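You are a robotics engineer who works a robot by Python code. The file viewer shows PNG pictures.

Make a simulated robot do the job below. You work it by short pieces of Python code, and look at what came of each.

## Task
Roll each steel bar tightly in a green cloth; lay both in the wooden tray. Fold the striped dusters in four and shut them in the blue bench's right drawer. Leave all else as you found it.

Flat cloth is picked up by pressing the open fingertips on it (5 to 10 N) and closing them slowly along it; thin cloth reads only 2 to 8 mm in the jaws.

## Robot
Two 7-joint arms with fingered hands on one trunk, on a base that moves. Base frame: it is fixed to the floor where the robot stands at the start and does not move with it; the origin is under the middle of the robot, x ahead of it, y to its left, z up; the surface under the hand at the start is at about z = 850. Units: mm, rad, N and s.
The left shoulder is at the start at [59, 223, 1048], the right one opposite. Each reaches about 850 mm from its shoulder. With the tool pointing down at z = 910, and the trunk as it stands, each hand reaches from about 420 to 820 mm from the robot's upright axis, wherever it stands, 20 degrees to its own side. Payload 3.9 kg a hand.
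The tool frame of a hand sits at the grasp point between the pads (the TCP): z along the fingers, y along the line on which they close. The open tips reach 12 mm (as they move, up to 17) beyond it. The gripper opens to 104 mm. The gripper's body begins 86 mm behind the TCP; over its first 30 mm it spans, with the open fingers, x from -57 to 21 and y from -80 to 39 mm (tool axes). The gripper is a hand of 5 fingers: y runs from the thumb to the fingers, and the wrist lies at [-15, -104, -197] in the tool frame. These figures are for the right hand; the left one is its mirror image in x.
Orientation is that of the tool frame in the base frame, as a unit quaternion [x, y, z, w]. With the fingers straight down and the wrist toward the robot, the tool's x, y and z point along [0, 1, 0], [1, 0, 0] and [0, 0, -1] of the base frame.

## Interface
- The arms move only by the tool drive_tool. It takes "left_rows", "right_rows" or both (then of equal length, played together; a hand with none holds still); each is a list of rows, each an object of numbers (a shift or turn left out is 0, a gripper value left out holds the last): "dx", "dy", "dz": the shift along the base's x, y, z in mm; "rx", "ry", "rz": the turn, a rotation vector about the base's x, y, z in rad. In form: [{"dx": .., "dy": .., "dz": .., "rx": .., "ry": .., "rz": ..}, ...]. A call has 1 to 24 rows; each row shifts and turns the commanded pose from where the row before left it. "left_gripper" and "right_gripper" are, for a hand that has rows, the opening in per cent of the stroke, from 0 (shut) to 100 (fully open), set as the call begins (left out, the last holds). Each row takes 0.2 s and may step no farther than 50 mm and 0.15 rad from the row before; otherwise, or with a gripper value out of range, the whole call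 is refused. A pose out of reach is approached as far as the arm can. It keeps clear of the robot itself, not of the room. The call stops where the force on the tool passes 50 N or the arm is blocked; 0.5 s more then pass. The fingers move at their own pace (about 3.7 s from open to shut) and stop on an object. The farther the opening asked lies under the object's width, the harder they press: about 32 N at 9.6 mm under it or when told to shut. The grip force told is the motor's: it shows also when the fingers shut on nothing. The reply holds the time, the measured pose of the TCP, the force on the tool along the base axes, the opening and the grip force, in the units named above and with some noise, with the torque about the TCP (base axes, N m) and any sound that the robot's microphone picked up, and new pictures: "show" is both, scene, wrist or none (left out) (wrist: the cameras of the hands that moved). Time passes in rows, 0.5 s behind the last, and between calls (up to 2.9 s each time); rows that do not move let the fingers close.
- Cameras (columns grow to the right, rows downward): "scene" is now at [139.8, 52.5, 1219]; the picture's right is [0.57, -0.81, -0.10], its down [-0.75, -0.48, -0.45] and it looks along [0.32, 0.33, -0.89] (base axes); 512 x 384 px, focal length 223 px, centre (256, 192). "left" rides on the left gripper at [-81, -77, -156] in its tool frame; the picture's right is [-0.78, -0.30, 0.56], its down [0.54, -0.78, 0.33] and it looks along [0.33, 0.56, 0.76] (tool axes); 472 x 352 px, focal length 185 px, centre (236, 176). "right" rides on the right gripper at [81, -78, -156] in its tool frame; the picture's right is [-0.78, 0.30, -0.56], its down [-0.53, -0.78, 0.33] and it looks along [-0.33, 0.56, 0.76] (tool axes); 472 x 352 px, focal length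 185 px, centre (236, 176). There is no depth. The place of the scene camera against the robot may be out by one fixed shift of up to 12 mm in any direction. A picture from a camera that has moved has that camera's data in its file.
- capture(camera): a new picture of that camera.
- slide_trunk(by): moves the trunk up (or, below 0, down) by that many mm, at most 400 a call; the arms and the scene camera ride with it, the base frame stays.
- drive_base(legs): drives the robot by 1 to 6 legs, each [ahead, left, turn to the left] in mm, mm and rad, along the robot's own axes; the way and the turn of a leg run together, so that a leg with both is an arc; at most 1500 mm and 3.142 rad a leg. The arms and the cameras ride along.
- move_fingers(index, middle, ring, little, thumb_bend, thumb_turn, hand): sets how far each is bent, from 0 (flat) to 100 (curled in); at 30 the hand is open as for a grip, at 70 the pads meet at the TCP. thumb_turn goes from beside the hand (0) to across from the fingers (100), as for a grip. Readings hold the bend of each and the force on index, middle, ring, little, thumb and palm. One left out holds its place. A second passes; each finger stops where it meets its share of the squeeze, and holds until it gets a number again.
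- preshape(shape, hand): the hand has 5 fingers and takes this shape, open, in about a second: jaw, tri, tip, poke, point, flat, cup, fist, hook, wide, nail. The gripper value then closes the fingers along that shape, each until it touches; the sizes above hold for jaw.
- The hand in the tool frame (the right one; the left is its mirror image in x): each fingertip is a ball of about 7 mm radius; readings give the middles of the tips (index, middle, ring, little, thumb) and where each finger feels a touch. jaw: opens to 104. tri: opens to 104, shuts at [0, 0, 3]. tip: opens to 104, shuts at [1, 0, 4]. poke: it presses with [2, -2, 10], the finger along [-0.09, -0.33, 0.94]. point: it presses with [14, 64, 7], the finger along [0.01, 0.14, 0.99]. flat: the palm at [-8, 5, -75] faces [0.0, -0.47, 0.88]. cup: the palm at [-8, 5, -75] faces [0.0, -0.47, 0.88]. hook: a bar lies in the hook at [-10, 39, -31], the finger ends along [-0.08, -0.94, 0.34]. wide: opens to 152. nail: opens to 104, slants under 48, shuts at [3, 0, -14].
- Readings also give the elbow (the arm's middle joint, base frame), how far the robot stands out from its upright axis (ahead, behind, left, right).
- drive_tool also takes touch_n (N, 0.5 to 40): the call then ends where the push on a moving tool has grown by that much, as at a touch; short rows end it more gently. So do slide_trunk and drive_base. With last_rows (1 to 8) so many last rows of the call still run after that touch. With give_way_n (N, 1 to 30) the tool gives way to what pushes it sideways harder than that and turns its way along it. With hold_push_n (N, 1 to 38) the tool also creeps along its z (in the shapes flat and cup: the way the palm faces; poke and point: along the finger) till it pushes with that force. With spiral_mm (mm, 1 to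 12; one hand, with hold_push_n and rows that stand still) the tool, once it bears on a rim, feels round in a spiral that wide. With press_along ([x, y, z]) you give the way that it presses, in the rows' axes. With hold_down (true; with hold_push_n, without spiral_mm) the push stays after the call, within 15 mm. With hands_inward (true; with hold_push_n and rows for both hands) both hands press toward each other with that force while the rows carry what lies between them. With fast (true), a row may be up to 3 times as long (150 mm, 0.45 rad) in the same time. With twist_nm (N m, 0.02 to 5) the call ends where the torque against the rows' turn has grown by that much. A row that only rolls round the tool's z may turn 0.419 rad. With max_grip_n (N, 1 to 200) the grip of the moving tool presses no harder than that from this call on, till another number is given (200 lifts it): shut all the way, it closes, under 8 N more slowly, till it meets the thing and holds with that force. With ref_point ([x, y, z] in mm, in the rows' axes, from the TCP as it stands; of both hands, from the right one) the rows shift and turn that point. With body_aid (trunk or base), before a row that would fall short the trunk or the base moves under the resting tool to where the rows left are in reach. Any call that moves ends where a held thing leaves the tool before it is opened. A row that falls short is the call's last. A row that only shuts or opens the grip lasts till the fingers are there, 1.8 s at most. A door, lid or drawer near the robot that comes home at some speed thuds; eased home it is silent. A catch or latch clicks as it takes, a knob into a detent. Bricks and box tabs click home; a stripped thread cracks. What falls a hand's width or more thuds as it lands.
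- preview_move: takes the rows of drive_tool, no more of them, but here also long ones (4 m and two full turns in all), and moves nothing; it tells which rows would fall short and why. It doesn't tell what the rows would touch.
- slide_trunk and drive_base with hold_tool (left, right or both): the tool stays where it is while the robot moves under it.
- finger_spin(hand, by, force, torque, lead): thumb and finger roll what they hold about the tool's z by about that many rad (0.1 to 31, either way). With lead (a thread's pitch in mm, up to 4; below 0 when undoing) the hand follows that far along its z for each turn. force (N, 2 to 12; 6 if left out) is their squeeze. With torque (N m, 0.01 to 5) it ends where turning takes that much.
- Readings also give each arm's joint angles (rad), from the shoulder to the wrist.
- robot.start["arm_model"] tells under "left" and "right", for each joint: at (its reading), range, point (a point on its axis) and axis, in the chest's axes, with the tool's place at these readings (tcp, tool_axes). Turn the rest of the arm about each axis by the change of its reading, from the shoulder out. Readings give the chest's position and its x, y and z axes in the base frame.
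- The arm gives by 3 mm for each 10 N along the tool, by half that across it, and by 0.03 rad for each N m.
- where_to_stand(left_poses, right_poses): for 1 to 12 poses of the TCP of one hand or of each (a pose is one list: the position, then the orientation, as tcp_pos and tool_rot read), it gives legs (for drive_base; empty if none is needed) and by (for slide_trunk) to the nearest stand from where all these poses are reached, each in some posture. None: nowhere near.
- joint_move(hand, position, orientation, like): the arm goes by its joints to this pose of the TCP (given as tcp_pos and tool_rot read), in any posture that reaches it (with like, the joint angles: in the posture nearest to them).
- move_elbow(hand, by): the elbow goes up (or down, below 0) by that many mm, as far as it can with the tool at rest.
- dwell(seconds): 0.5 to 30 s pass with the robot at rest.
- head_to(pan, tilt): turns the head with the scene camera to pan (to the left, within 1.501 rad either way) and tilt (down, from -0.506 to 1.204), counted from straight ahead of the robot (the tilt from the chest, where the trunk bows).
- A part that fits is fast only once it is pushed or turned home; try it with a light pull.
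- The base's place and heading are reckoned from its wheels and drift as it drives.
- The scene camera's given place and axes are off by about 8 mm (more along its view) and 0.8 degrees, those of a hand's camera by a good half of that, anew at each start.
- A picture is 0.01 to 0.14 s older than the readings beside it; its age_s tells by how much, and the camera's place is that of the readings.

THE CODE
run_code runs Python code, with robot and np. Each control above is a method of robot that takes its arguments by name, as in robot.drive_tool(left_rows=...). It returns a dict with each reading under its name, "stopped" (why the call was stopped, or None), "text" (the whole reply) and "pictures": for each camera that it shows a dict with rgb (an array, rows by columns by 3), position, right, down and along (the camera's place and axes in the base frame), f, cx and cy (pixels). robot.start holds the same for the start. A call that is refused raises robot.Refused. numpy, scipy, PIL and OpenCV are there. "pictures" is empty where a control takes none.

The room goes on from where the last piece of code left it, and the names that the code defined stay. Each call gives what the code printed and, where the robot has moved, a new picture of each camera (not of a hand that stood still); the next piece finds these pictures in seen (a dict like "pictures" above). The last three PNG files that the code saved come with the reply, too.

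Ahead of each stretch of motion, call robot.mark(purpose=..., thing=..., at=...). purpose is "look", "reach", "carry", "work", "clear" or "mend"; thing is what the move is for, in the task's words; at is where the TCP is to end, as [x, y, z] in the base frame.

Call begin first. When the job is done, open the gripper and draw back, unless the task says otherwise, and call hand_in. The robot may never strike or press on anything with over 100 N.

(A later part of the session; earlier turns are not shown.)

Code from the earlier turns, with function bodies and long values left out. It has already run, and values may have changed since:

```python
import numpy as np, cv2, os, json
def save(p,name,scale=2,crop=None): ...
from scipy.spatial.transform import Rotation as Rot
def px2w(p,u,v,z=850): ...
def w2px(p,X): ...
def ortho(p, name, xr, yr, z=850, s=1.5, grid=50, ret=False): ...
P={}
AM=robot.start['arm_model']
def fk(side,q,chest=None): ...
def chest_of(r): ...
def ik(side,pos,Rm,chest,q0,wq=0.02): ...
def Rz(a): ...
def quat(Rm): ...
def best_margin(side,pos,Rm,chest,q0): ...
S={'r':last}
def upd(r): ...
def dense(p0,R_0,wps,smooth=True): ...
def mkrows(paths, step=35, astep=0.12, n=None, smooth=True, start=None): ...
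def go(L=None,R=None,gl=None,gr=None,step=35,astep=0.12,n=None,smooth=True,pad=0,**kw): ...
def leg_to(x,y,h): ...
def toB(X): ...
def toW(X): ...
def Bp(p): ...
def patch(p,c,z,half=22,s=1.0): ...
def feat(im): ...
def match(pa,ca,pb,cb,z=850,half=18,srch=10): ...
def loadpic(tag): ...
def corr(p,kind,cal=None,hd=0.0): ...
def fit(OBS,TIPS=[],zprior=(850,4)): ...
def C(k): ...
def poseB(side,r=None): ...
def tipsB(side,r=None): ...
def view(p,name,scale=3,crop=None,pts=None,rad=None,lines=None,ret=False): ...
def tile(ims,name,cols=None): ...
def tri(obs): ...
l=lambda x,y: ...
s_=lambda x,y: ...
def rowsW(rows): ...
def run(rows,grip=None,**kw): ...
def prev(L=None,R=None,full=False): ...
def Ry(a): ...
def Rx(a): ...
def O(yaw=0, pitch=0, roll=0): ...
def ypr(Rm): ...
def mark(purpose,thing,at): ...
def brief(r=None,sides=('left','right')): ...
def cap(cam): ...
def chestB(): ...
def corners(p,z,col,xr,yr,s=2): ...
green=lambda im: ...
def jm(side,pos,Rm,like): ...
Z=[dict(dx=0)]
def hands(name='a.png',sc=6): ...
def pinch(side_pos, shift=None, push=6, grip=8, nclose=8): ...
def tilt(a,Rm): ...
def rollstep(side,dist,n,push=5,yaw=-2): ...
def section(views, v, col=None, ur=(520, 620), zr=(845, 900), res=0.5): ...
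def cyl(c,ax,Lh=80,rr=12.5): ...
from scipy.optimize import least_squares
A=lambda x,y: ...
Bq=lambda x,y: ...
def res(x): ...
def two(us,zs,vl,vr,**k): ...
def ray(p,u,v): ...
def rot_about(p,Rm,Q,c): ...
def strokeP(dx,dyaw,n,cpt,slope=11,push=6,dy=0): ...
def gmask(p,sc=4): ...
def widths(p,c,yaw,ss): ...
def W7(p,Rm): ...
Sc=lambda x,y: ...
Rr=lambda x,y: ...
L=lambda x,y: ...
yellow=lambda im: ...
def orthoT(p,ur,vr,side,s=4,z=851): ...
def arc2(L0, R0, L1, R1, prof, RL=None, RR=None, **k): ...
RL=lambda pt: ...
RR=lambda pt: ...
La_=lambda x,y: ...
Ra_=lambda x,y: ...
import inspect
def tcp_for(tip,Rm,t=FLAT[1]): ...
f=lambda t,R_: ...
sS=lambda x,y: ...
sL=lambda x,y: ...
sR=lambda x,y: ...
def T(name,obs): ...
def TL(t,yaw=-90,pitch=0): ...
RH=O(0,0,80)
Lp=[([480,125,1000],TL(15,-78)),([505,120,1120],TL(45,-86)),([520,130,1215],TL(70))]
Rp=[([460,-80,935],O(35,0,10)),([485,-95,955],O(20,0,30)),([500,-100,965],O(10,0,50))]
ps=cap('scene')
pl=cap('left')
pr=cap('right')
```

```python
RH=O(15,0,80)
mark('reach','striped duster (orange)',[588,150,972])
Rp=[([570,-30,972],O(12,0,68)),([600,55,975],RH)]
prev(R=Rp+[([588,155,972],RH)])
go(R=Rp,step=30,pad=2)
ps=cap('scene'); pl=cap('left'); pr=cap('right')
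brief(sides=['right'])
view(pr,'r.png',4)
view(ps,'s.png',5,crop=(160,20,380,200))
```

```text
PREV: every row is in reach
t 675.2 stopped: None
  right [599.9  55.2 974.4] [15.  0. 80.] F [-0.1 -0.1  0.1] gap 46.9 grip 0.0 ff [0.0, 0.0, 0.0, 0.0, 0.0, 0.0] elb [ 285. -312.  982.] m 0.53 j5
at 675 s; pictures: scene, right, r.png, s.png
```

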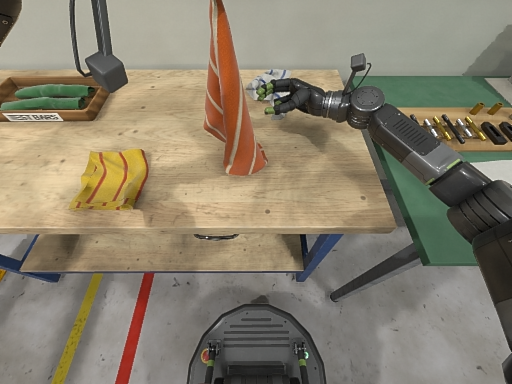

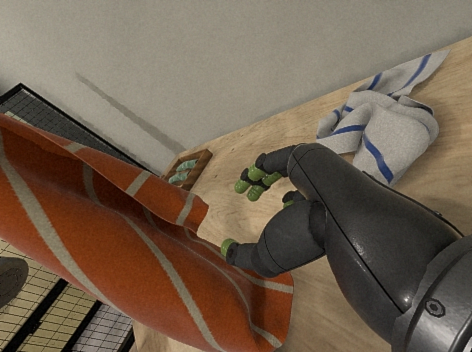

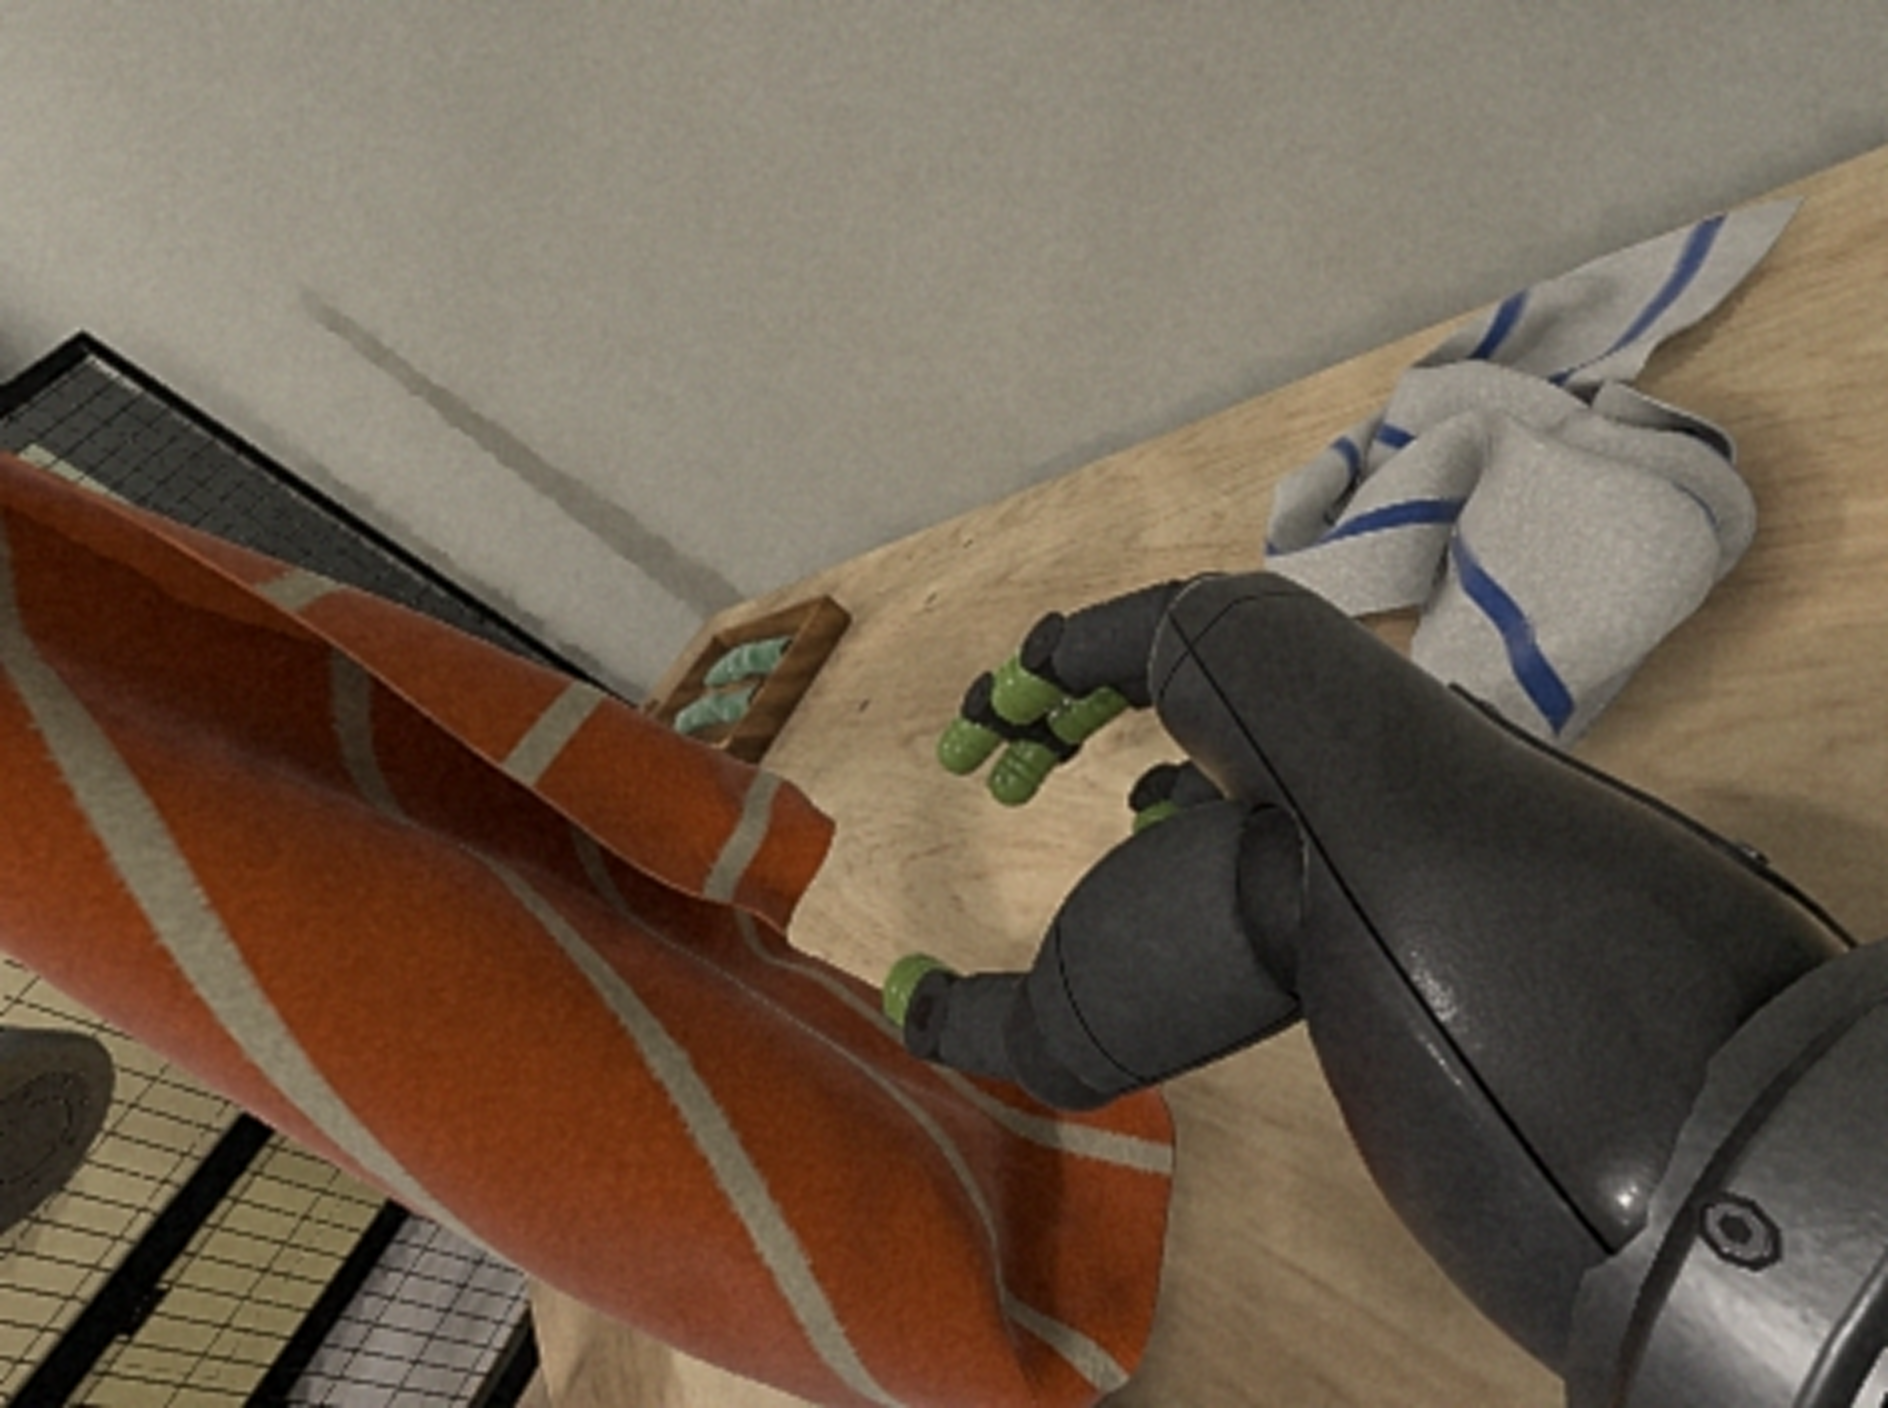

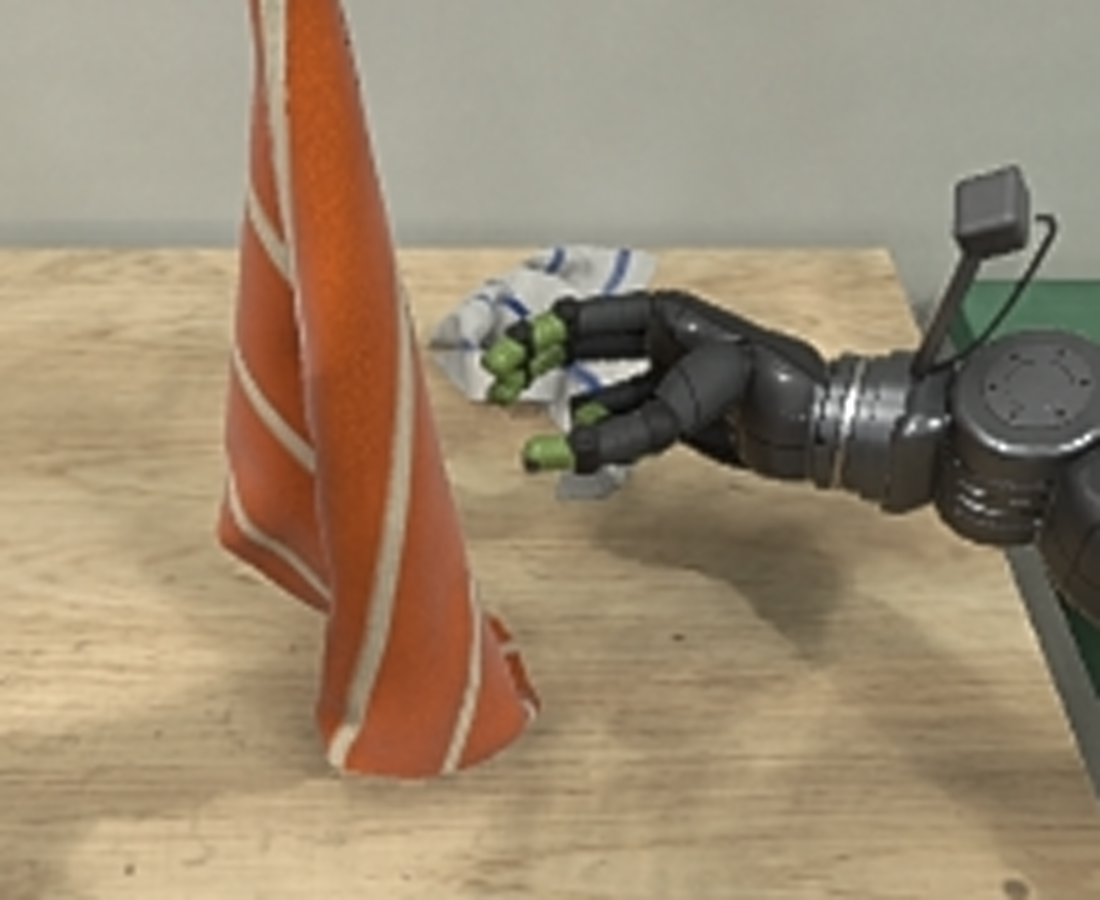

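```python
P['b1r']=pr
p1=P['h1r']; a=lambda x,y:(30+x/8,10+y/8); b=lambda x,y:(x/4,y/4)
T('B',[(p1,a(884,1028)),(pr,b(787,930))])
T('El end',[(p1,a(982,933)),(pr,b(836,826))])
T('s5 edge',[(p1,a(800,932)),(pr,b(715,900))])
T('s5 out',[(p1,a(878,835)),(pr,b(768,775))])
T('s4 edge',[(p1,a(560,628)),(pr,b(517,775))])
T('s3 edge',[(p1,a(280,205)),(pr,b(275,600))])
view(pr,'r.png',12,crop=(150,165,260,270))
```

```text
B [565.7 124.6 971.3] [[0.7, 0.6], [-1.0, -0.6]]
El end [602.8 135.  968.2] [[0.0, 0.0], [-0.0, -0.0]]
s5 edge [562.9 121.4 998.3] [[0.7, 0.8], [-1.1, -0.7]]
s5 out [608.3 159.1 989.4] [[-0.2, -0.3], [0.3, 0.3]]
s4 edge [ 565.3  126.  1059.8] [[0.0, 0.0], [-0.0, -0.0]]
s3 edge [ 570.4  120.4 1119.7] [[-0.5, -1.9], [1.3, 1.9]]
at 675 s; pictures: r.png
```

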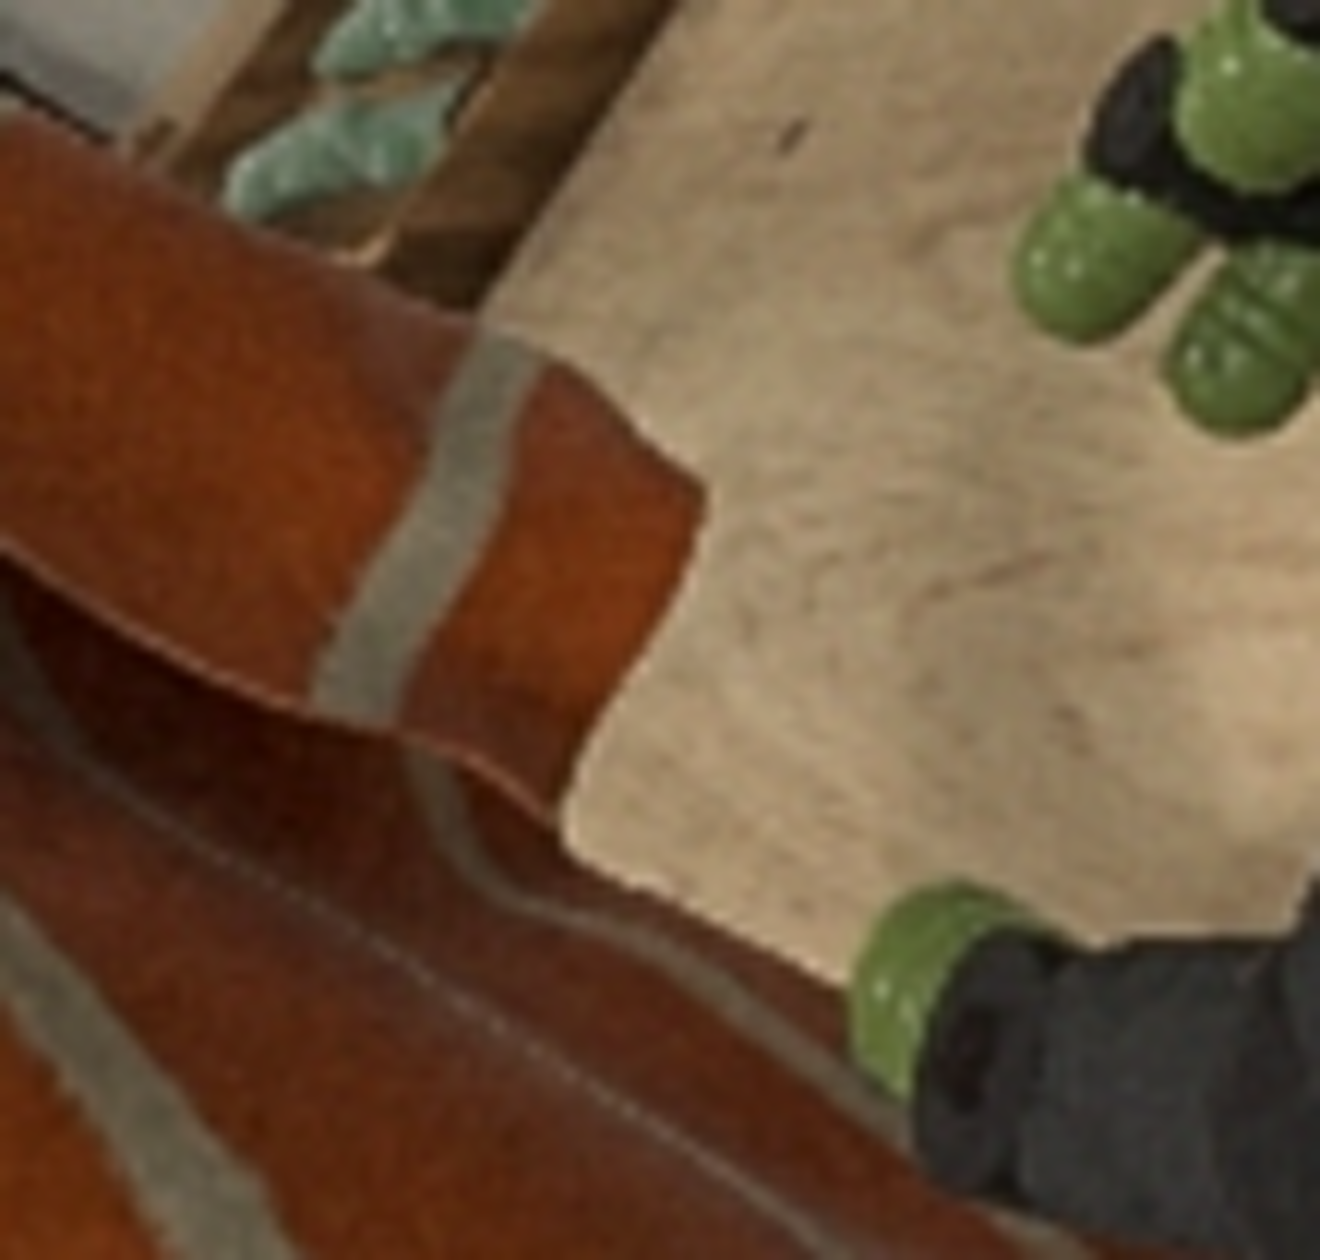

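```python
RH=O(-10,0,80)
mark('reach','striped duster (orange)',[585,137,985])
go(R=[([582,92,986],O(-5,0,80)),([585,136,986],RH)],gr=54,step=18,pad=2)
ps=cap('scene'); pl=cap('left'); pr=cap('right')
brief(sides=['right']); print(tipsB('right')[[0,1,4]].round(1))
view(pr,'r.png',7,crop=(120,120,330,300))
view(ps,'s.png',6,crop=(180,40,340,200))
```

```text
t 677.1 stopped: None
  right [584.8 135.9 986.2] [-10.1   0.   80.1] F [-0.1  0.2  0.2] gap 54.7 grip 0.0 ff [0.0, 0.0, 0.0, 0.0, 0.1, 0.0] elb [ 328. -287. 1135.] m 0.21 j5
[[620.1 135.  994.6]
 [619.7 132.8 977. ]
 [549.3 145.3 985.6]]
at 678 s; pictures: scene, right, r.png, s.png
```

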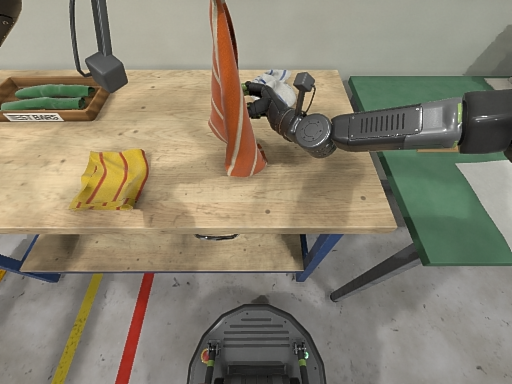

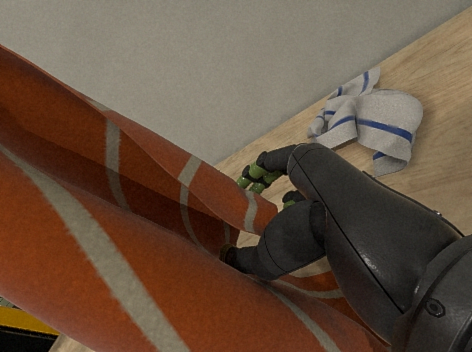

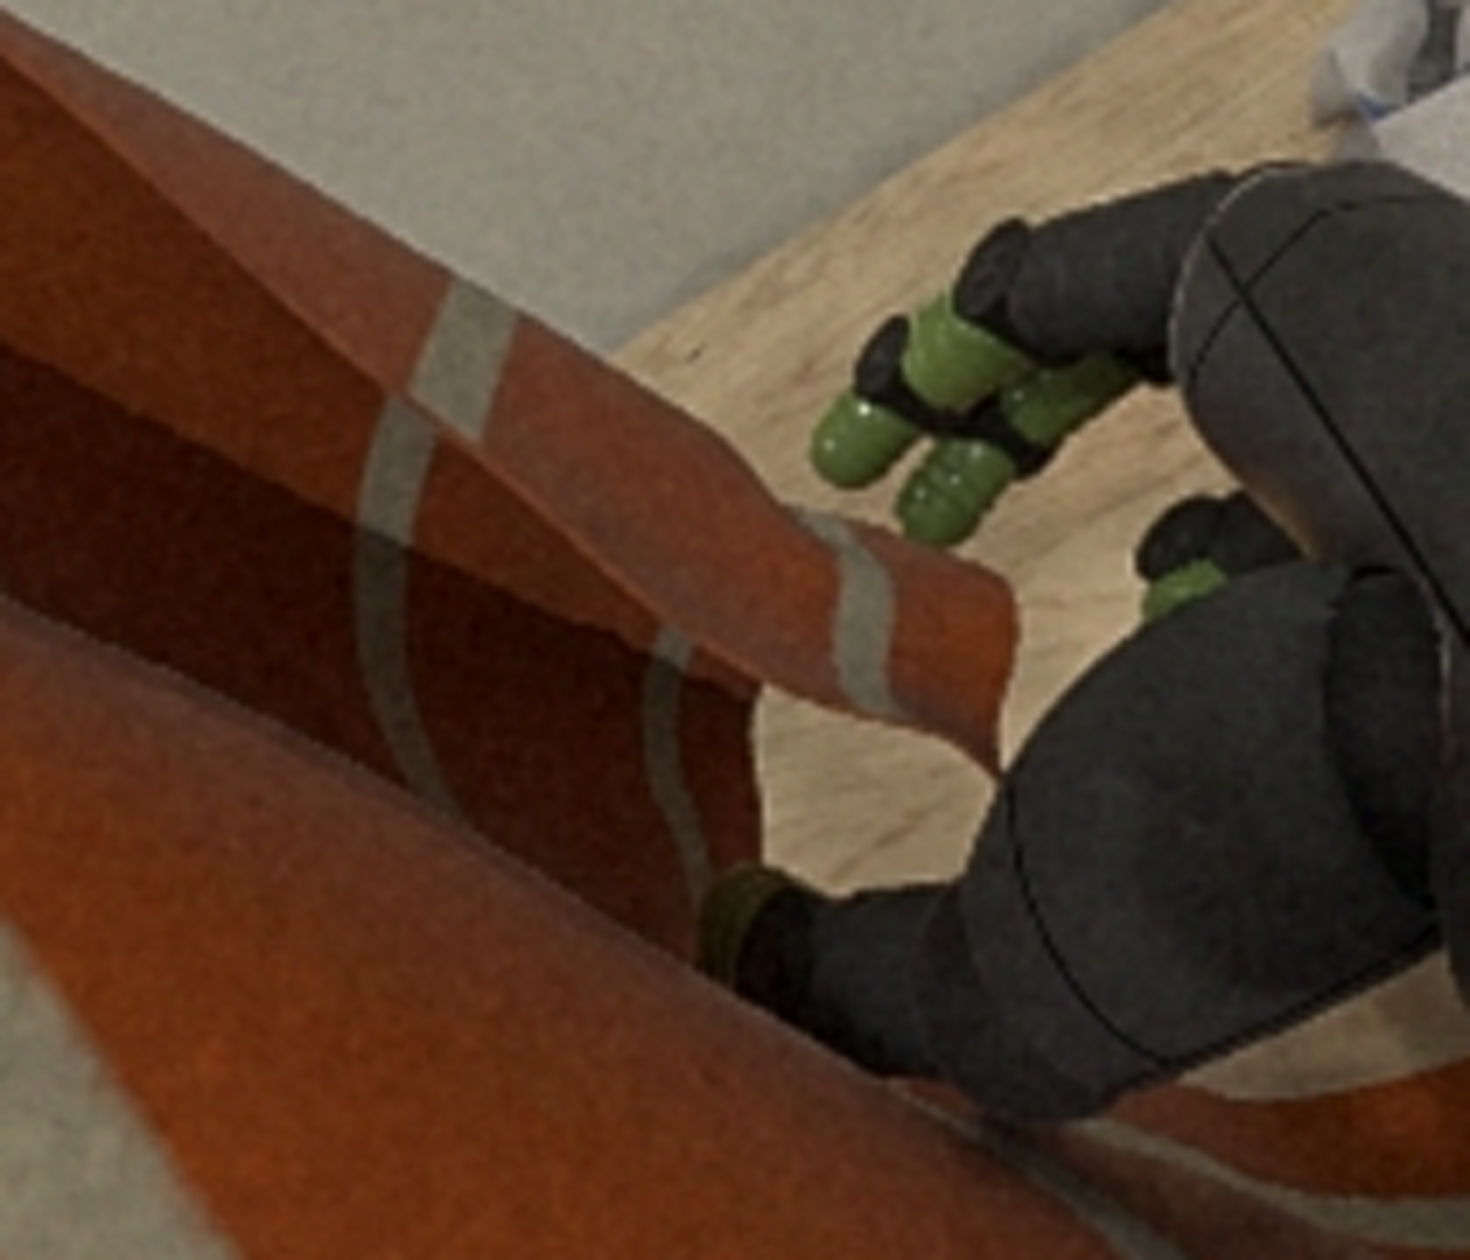

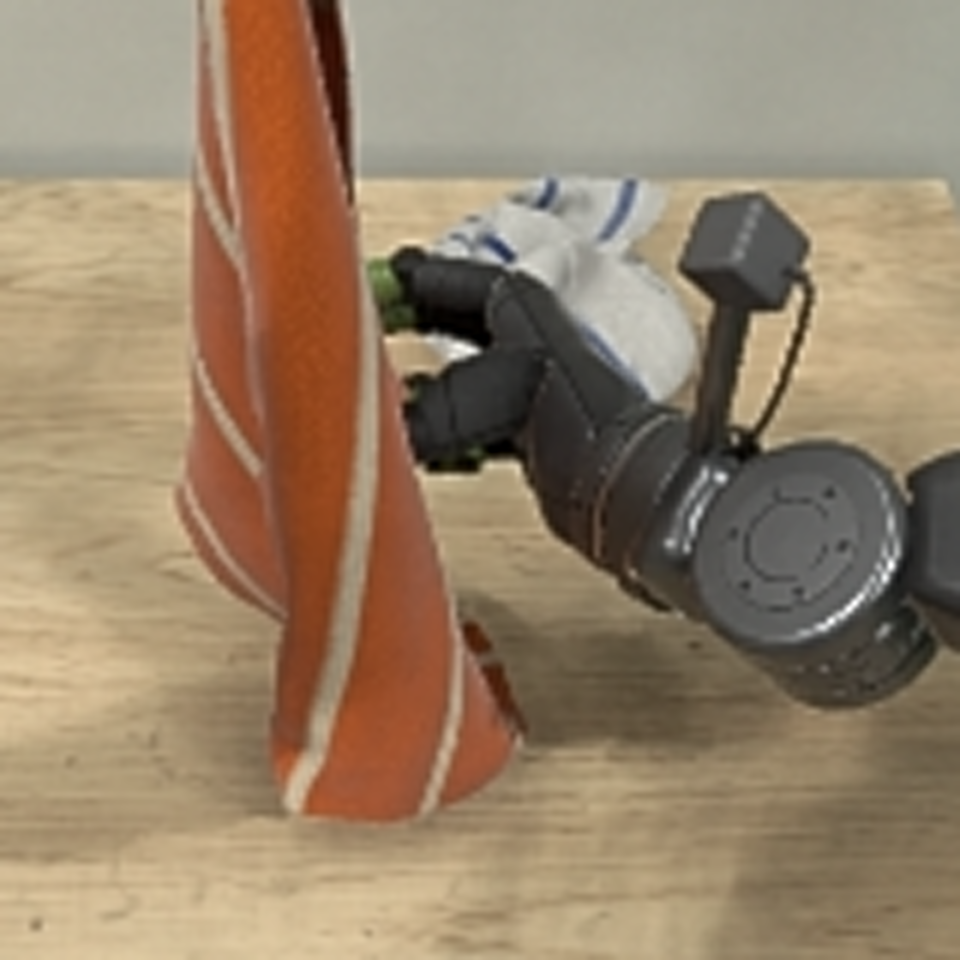

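```python
c=lambda x,y:(120+x/7,120+y/7)
for n,px,z in [('B',c(1002,778),971),('s5',c(880,712),998),('s5mid',c(868,590),996),('El',c(1010,585),968),('s4',c(445,415),1060),('s5 far',c(820,518),992)]:
    print(n,np.round(px2w(pr,px[0],px[1],z),0))
```

```text
B [569. 117. 971.]
s5 [564. 114. 998.]
s5mid [585. 122. 996.]
El [604. 120. 968.]
s4 [ 565.  119. 1060.]
s5 far [608. 139. 992.]
at 678 s; pictures: none, as the robot has not moved
```

```python
go(R=[([592,133,985],RH),([596,122,985],RH)],gr=14,n=7,pad=1)
ps=cap('scene'); pr=cap('right')
brief(sides=['right']); print(tipsB('right')[[0,1,4]].round(1))
view(pr,'r.png',8,crop=(150,130,330,290))
```

```text
t 682.9 stopped: None
  right [597.  122.4 985.1] [-10.1   0.   80.1] F [-0.1  0.1  0. ] gap 8.2 grip 2.0 ff [0.0, 0.0, 0.1, 0.0, 0.1, 0.1] elb [ 324. -296. 1129.] m 0.27 j5
[[607.1 125.6 992.4]
 [605.7 121.8 975.4]
 [587.2 126.  984.8]]
at 683 s; pictures: scene, right, r.png
```

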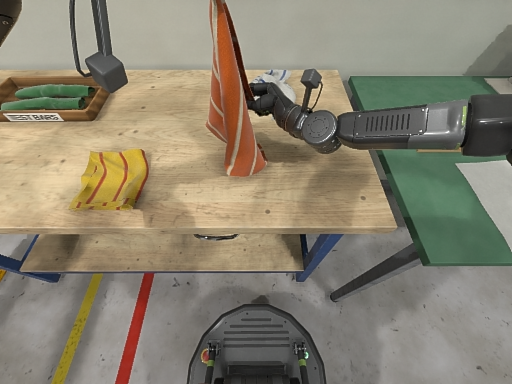

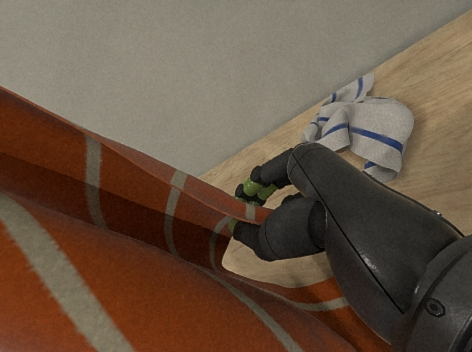

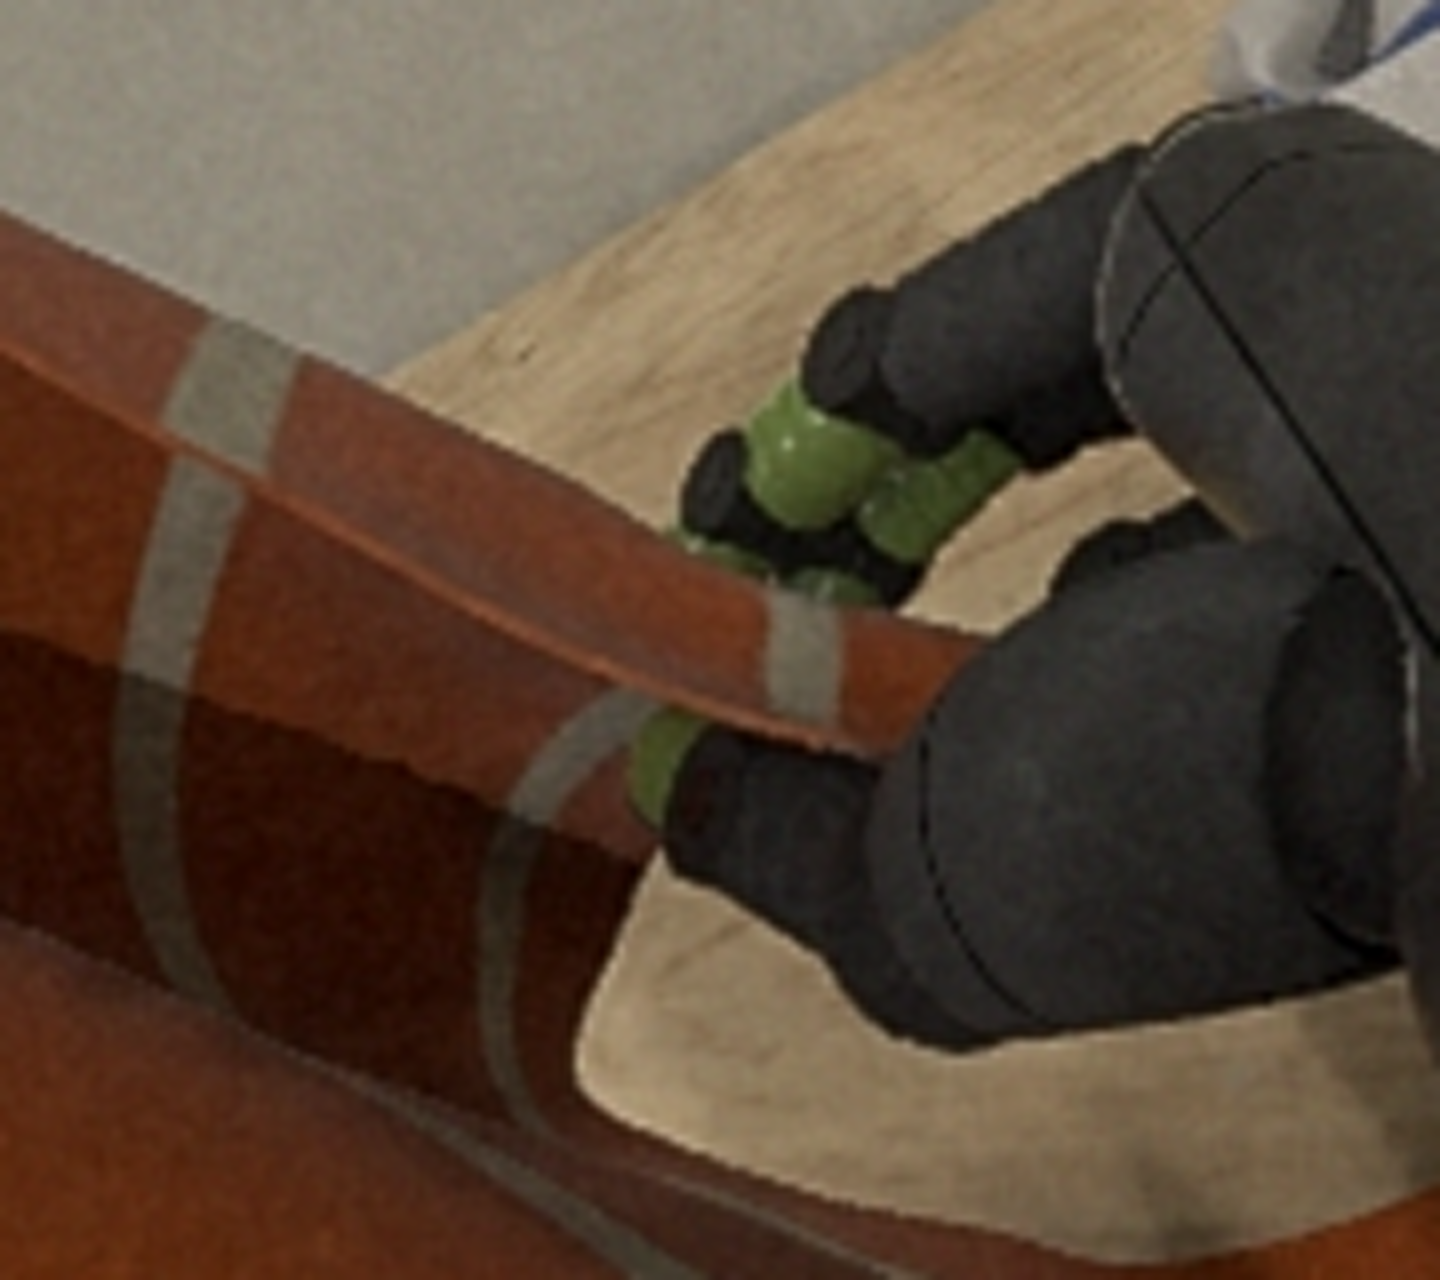

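```python
run({'right':Z*4},{'right':0},max_grip_n=11)
brief(sides=['right']); print(S['r']['right_fingertips'])
L0=np.array([520,129,1215.]); L1=np.array([520,205,1232.])
Lp=[];Rp=[]
for f,ang,du,rad,Rm in [(0.25,20,62,232,O(-8,3,64)),(0.5,42,40,240,O(-5,12,46)),(0.75,65,18,248,O(0,25,25)),(1,86,0,255,O(0,35,6))]:
    l=L0*(1-f)+L1*f; a=np.radians(ang)
    Lp.append((l,None)); Rp.append((l+[du,-rad*np.sin(a),-rad*np.cos(a)],Rm))
prev(L=Lp,R=Rp)
mark('work','striped duster (orange)',Rp[-1][0])
go(L=Lp[:2],R=Rp[:2],step=22)
brief()
ps=cap('scene'); pl=cap('left'); pr=cap('right')
view(ps,'s.png',4,crop=(120,0,400,260))
```

```text
t 684.1 stopped: None
  right [596.9 122.7 985.2] [-10.1   0.   80.1] F [-0.2  0.1  0.1] gap 7.1 grip 10.9 ff [0.0, 0.0, 0.0, 0.0, 0.1, 0.1] elb [ 324. -296. 1129.] m 0.27 j5
[[8.5, 7.4, 2.8], [-8.8, 6.4, 1.5], [-25.2, -4.0, -64.6], [-36.6, -6.4, -69.9], [0.9, -6.6, 1.1]]
PREV: right hand would fall short: row 2, 3, 4 (row 2: joint 3, 5 at its end (1 is at the shoulder); short by 18.0 mm and 0.087 rad; another posture of the arm reaches the last pose; with body_aid the robot looks for a place from which the rows are in reach)
t 686.5 stopped: None
  left [ 519.5  165.9 1223.2] [-90.   0.  70.] F [ 0.8 -0.4 -0.7] gap 0.0 grip 11.2 ff [0.0, 0.1, 0.0, 0.0, 0.1, 0.1] elb [ 281.  510. 1129.] m 0.47 j4
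  right [ 566.5   20.2 1031.4] [-5.3  9.8 50.9] F [-0.2  0.2  0. ] gap 7.1 grip 10.5 ff [0.0, 0.0, 0.0, 0.1, 0.0, 0.0] elb [ 251. -311. 1293.] m -0.01 j5
  >> right hand out of reach, approached as far as the arm can: row 7 (row 7: joint 3, 5 at its end (1 is at the shoulder); short by 21.0 mm and 0.087 rad)
at 687 s; pictures: scene, right, left, s.png
```

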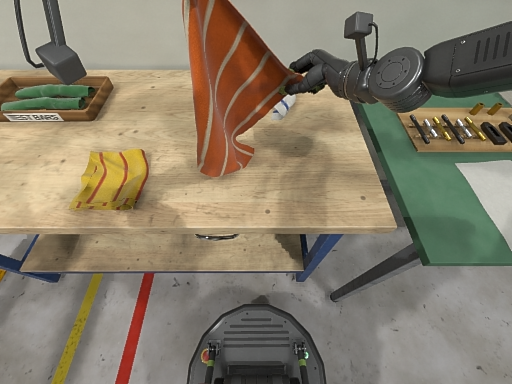

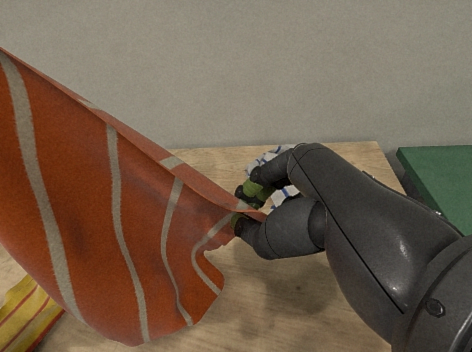

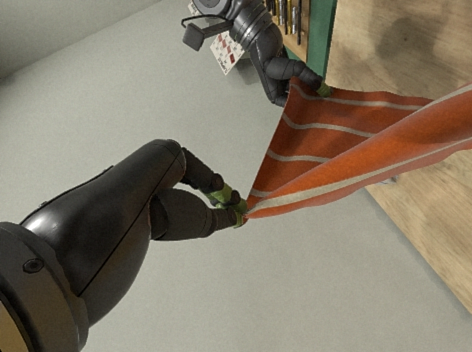

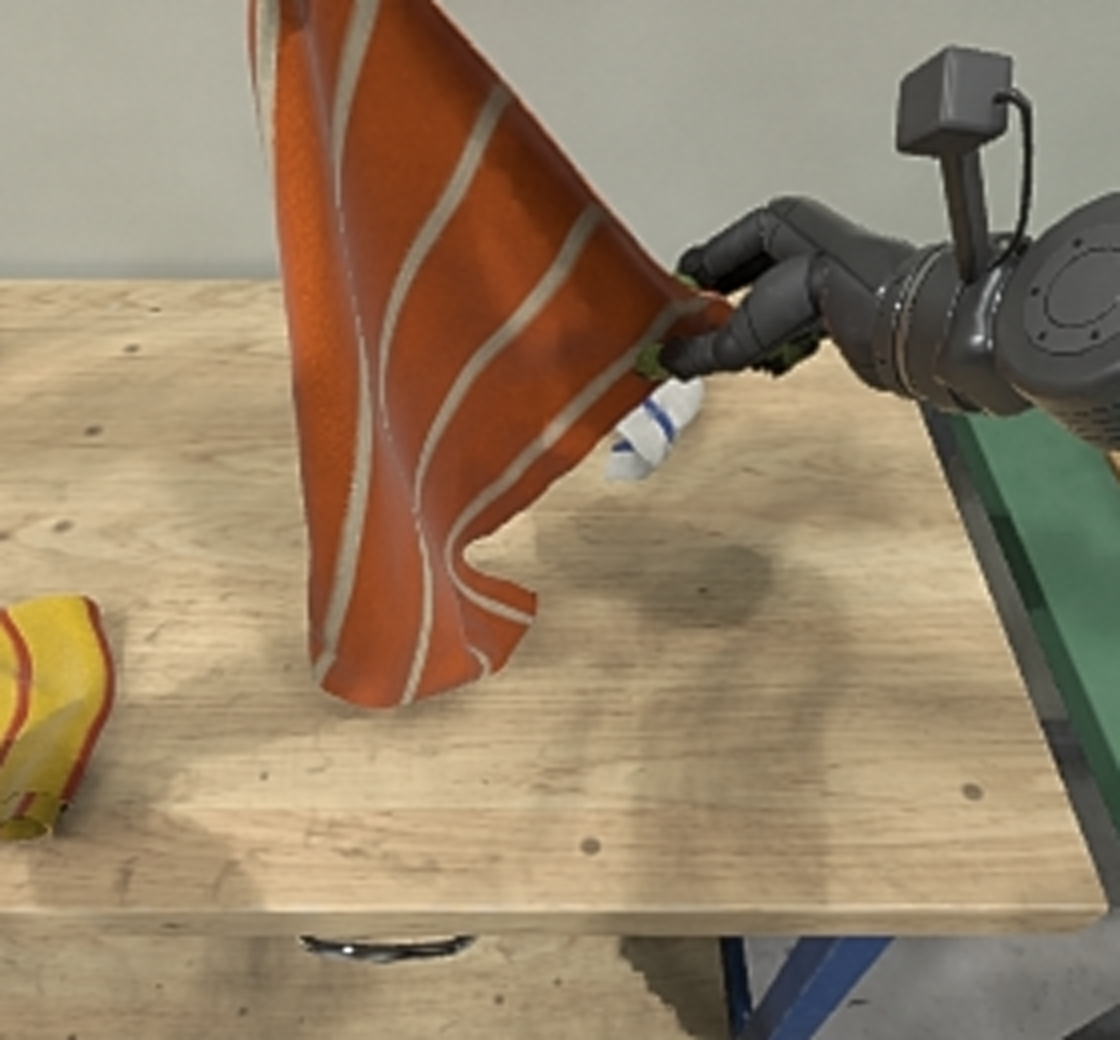

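```python
q=np.array(S['r']['right_joint angles']); print(q, AM['right']['range']); print(S['r']['left_joint angles'], AM['left']['range'])
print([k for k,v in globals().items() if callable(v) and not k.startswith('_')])
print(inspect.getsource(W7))
for Rm,n in [(O(0,35,6),'a'),(O(15,35,6),'b'),(O(20,55,10),'c'),(O(25,20,10),'d'),(O(0,60,0),'e')]:
    print(n); prev(R=[([545,-25,1120],Rot.from_matrix(poseB('right',S['r'])[1]).as_matrix()@Rot.from_rotvec(0.5*Rot.from_matrix(poseB('right',S['r'])[1].T@Rm).as_rotvec()).as_matrix()),([520,-50,1205],Rm)])
```

```text
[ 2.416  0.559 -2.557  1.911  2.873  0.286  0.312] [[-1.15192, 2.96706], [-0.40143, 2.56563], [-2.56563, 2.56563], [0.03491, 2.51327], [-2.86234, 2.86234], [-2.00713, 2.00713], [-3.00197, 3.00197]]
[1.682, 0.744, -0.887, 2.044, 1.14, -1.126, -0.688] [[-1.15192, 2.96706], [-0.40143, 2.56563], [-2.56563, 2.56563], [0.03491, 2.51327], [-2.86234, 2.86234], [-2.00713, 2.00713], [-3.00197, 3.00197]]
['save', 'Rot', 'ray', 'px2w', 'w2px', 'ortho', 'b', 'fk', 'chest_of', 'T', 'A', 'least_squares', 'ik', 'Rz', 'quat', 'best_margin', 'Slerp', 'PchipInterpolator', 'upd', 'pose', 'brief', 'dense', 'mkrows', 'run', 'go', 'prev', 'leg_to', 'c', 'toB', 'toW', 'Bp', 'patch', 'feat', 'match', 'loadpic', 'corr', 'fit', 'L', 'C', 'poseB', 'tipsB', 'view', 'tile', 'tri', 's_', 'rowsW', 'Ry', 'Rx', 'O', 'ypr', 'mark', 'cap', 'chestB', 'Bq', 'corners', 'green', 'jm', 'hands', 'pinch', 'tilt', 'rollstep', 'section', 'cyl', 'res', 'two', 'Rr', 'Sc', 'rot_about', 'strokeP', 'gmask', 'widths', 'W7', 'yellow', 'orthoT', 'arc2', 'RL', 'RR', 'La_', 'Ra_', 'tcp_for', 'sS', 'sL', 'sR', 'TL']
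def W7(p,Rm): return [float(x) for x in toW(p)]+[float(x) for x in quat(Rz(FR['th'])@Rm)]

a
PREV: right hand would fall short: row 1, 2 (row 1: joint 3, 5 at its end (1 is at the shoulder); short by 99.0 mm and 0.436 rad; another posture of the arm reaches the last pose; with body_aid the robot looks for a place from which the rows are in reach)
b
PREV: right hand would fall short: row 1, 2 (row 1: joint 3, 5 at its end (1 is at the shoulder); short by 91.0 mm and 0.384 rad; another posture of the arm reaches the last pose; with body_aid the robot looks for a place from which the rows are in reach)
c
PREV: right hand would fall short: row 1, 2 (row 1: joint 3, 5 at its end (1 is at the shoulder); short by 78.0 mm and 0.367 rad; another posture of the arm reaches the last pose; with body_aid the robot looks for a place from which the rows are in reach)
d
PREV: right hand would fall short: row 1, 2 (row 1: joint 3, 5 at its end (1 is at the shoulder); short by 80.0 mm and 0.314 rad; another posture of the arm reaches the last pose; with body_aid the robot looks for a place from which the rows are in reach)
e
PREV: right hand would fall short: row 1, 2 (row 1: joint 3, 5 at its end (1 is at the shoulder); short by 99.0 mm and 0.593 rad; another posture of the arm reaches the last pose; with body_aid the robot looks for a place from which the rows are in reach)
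at 687 s; pictures: scene
```

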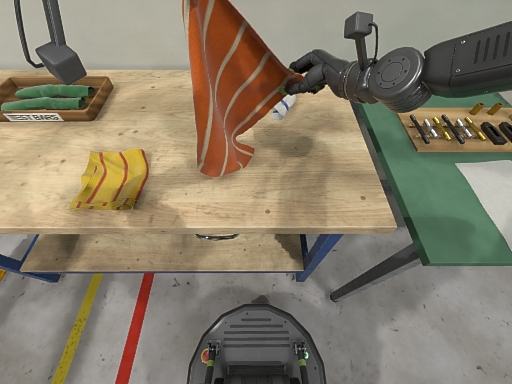

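```python
def swivel(side,pos,Rm,q0,zs):
    ch=chestB(); lo,hi=np.array(AM[side]['range']).T; q=np.array(q0,float)
    for z in zs:
        def f(qq):
            T_,A_,pts,_=fk(side,qq,ch)
            return np.r_[(T_-pos)/10,10*Rot.from_matrix(A_@Rm.T).as_rotvec(),(pts[3][2]-z)/30,0.01*(qq-q)]
        q=least_squares(f,q).x; T_,A_,pts,_=fk(side,q,ch)
        print(z,q.round(2),pts[3].round(),'m %.2f'%np.minimum(q-lo,hi-q).min())
    return q
p,Rm=poseB('right',S['r']); q0=np.array(S['r']['right_joint angles'])
q1=swivel('right',p,Rm,q0,[1290,1250,1200,1150,1100,1050,1000,950])
def track(side,path,q0,zel=None):
    ch=chestB(); lo,hi=np.array(AM[side]['range']).T; q=np.array(q0,float)
    for pos,Rm in path:
        q,e,m,j,el=best_margin(side,np.array(pos,float),Rm,ch,np.clip(q,lo+1e-3,hi-1e-3))
        print(np.round(pos),q.round(2),'e %.1f m %.2f j%d'%(e,m,j+1),el.round())
    return q
print('track')
track('right',[([545,-25,1120],O(0,25,25)),([520,-50,1205],O(0,35,6)),([600,-50,1030],O(0,35,6)),([500,-50,980],O(0,40,6)),([440,-50,875],O(0,45,0))],q1)
```

```text
1290 [ 2.4   0.56 -2.54  1.91  2.91  0.28  0.27] [ 254. -313. 1290.] m -0.05
1250 [ 2.27  0.68 -2.34  1.9   3.41  0.29 -0.37] [ 257. -345. 1250.] m -0.55
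1200 [ 2.08  0.79 -2.06  1.9   3.8   0.38 -0.9 ] [ 259. -369. 1200.] m -0.93
1150 [ 1.85  0.84 -1.77  1.9   3.97  0.5  -1.21] [ 262. -381. 1150.] m -1.10
1100 [ 1.61  0.85 -1.46  1.9   4.04  0.63 -1.43] [ 264. -382. 1100.] m -1.17
1050 [ 1.38  0.81 -1.15  1.9   4.05  0.77 -1.6 ] [ 265. -373. 1050.] m -1.19
1000 [ 1.17  0.72 -0.87  1.9   4.04  0.91 -1.75] [ 265. -352. 1000.] m -1.18
950 [ 1.    0.57 -0.61  1.9   3.99  1.08 -1.92] [ 265. -315.  950.] m -1.13
track
[ 545  -25 1120] [ 1.06 -0.4   0.03  2.03  2.86  1.87 -3.  ] e 2.7 m 0.00 j5 [291. -21. 955.]
[ 520  -50 1205] [ 1.24 -0.22 -0.16  2.08  2.86  1.98 -3.  ] e 2.4 m 0.00 j5 [332. -75. 999.]
[ 600  -50 1030] [ 0.76 -0.2  -0.15  1.98  2.86  1.41 -3.  ] e 2.0 m 0.00 j5 [246. -81. 872.]
[500 -50 980] [ 0.37 -0.13 -0.26  2.36  2.86  1.33 -3.  ] e 1.4 m 0.00 j5 [ 140. -100.  805.]
[440 -50 875] [ 1.    0.79 -1.63  2.38  2.57  1.61 -1.55] e 0.0 m 0.13 j4 [ 225. -367.  959.]
at 687 s; pictures: none, as the robot has not moved
```

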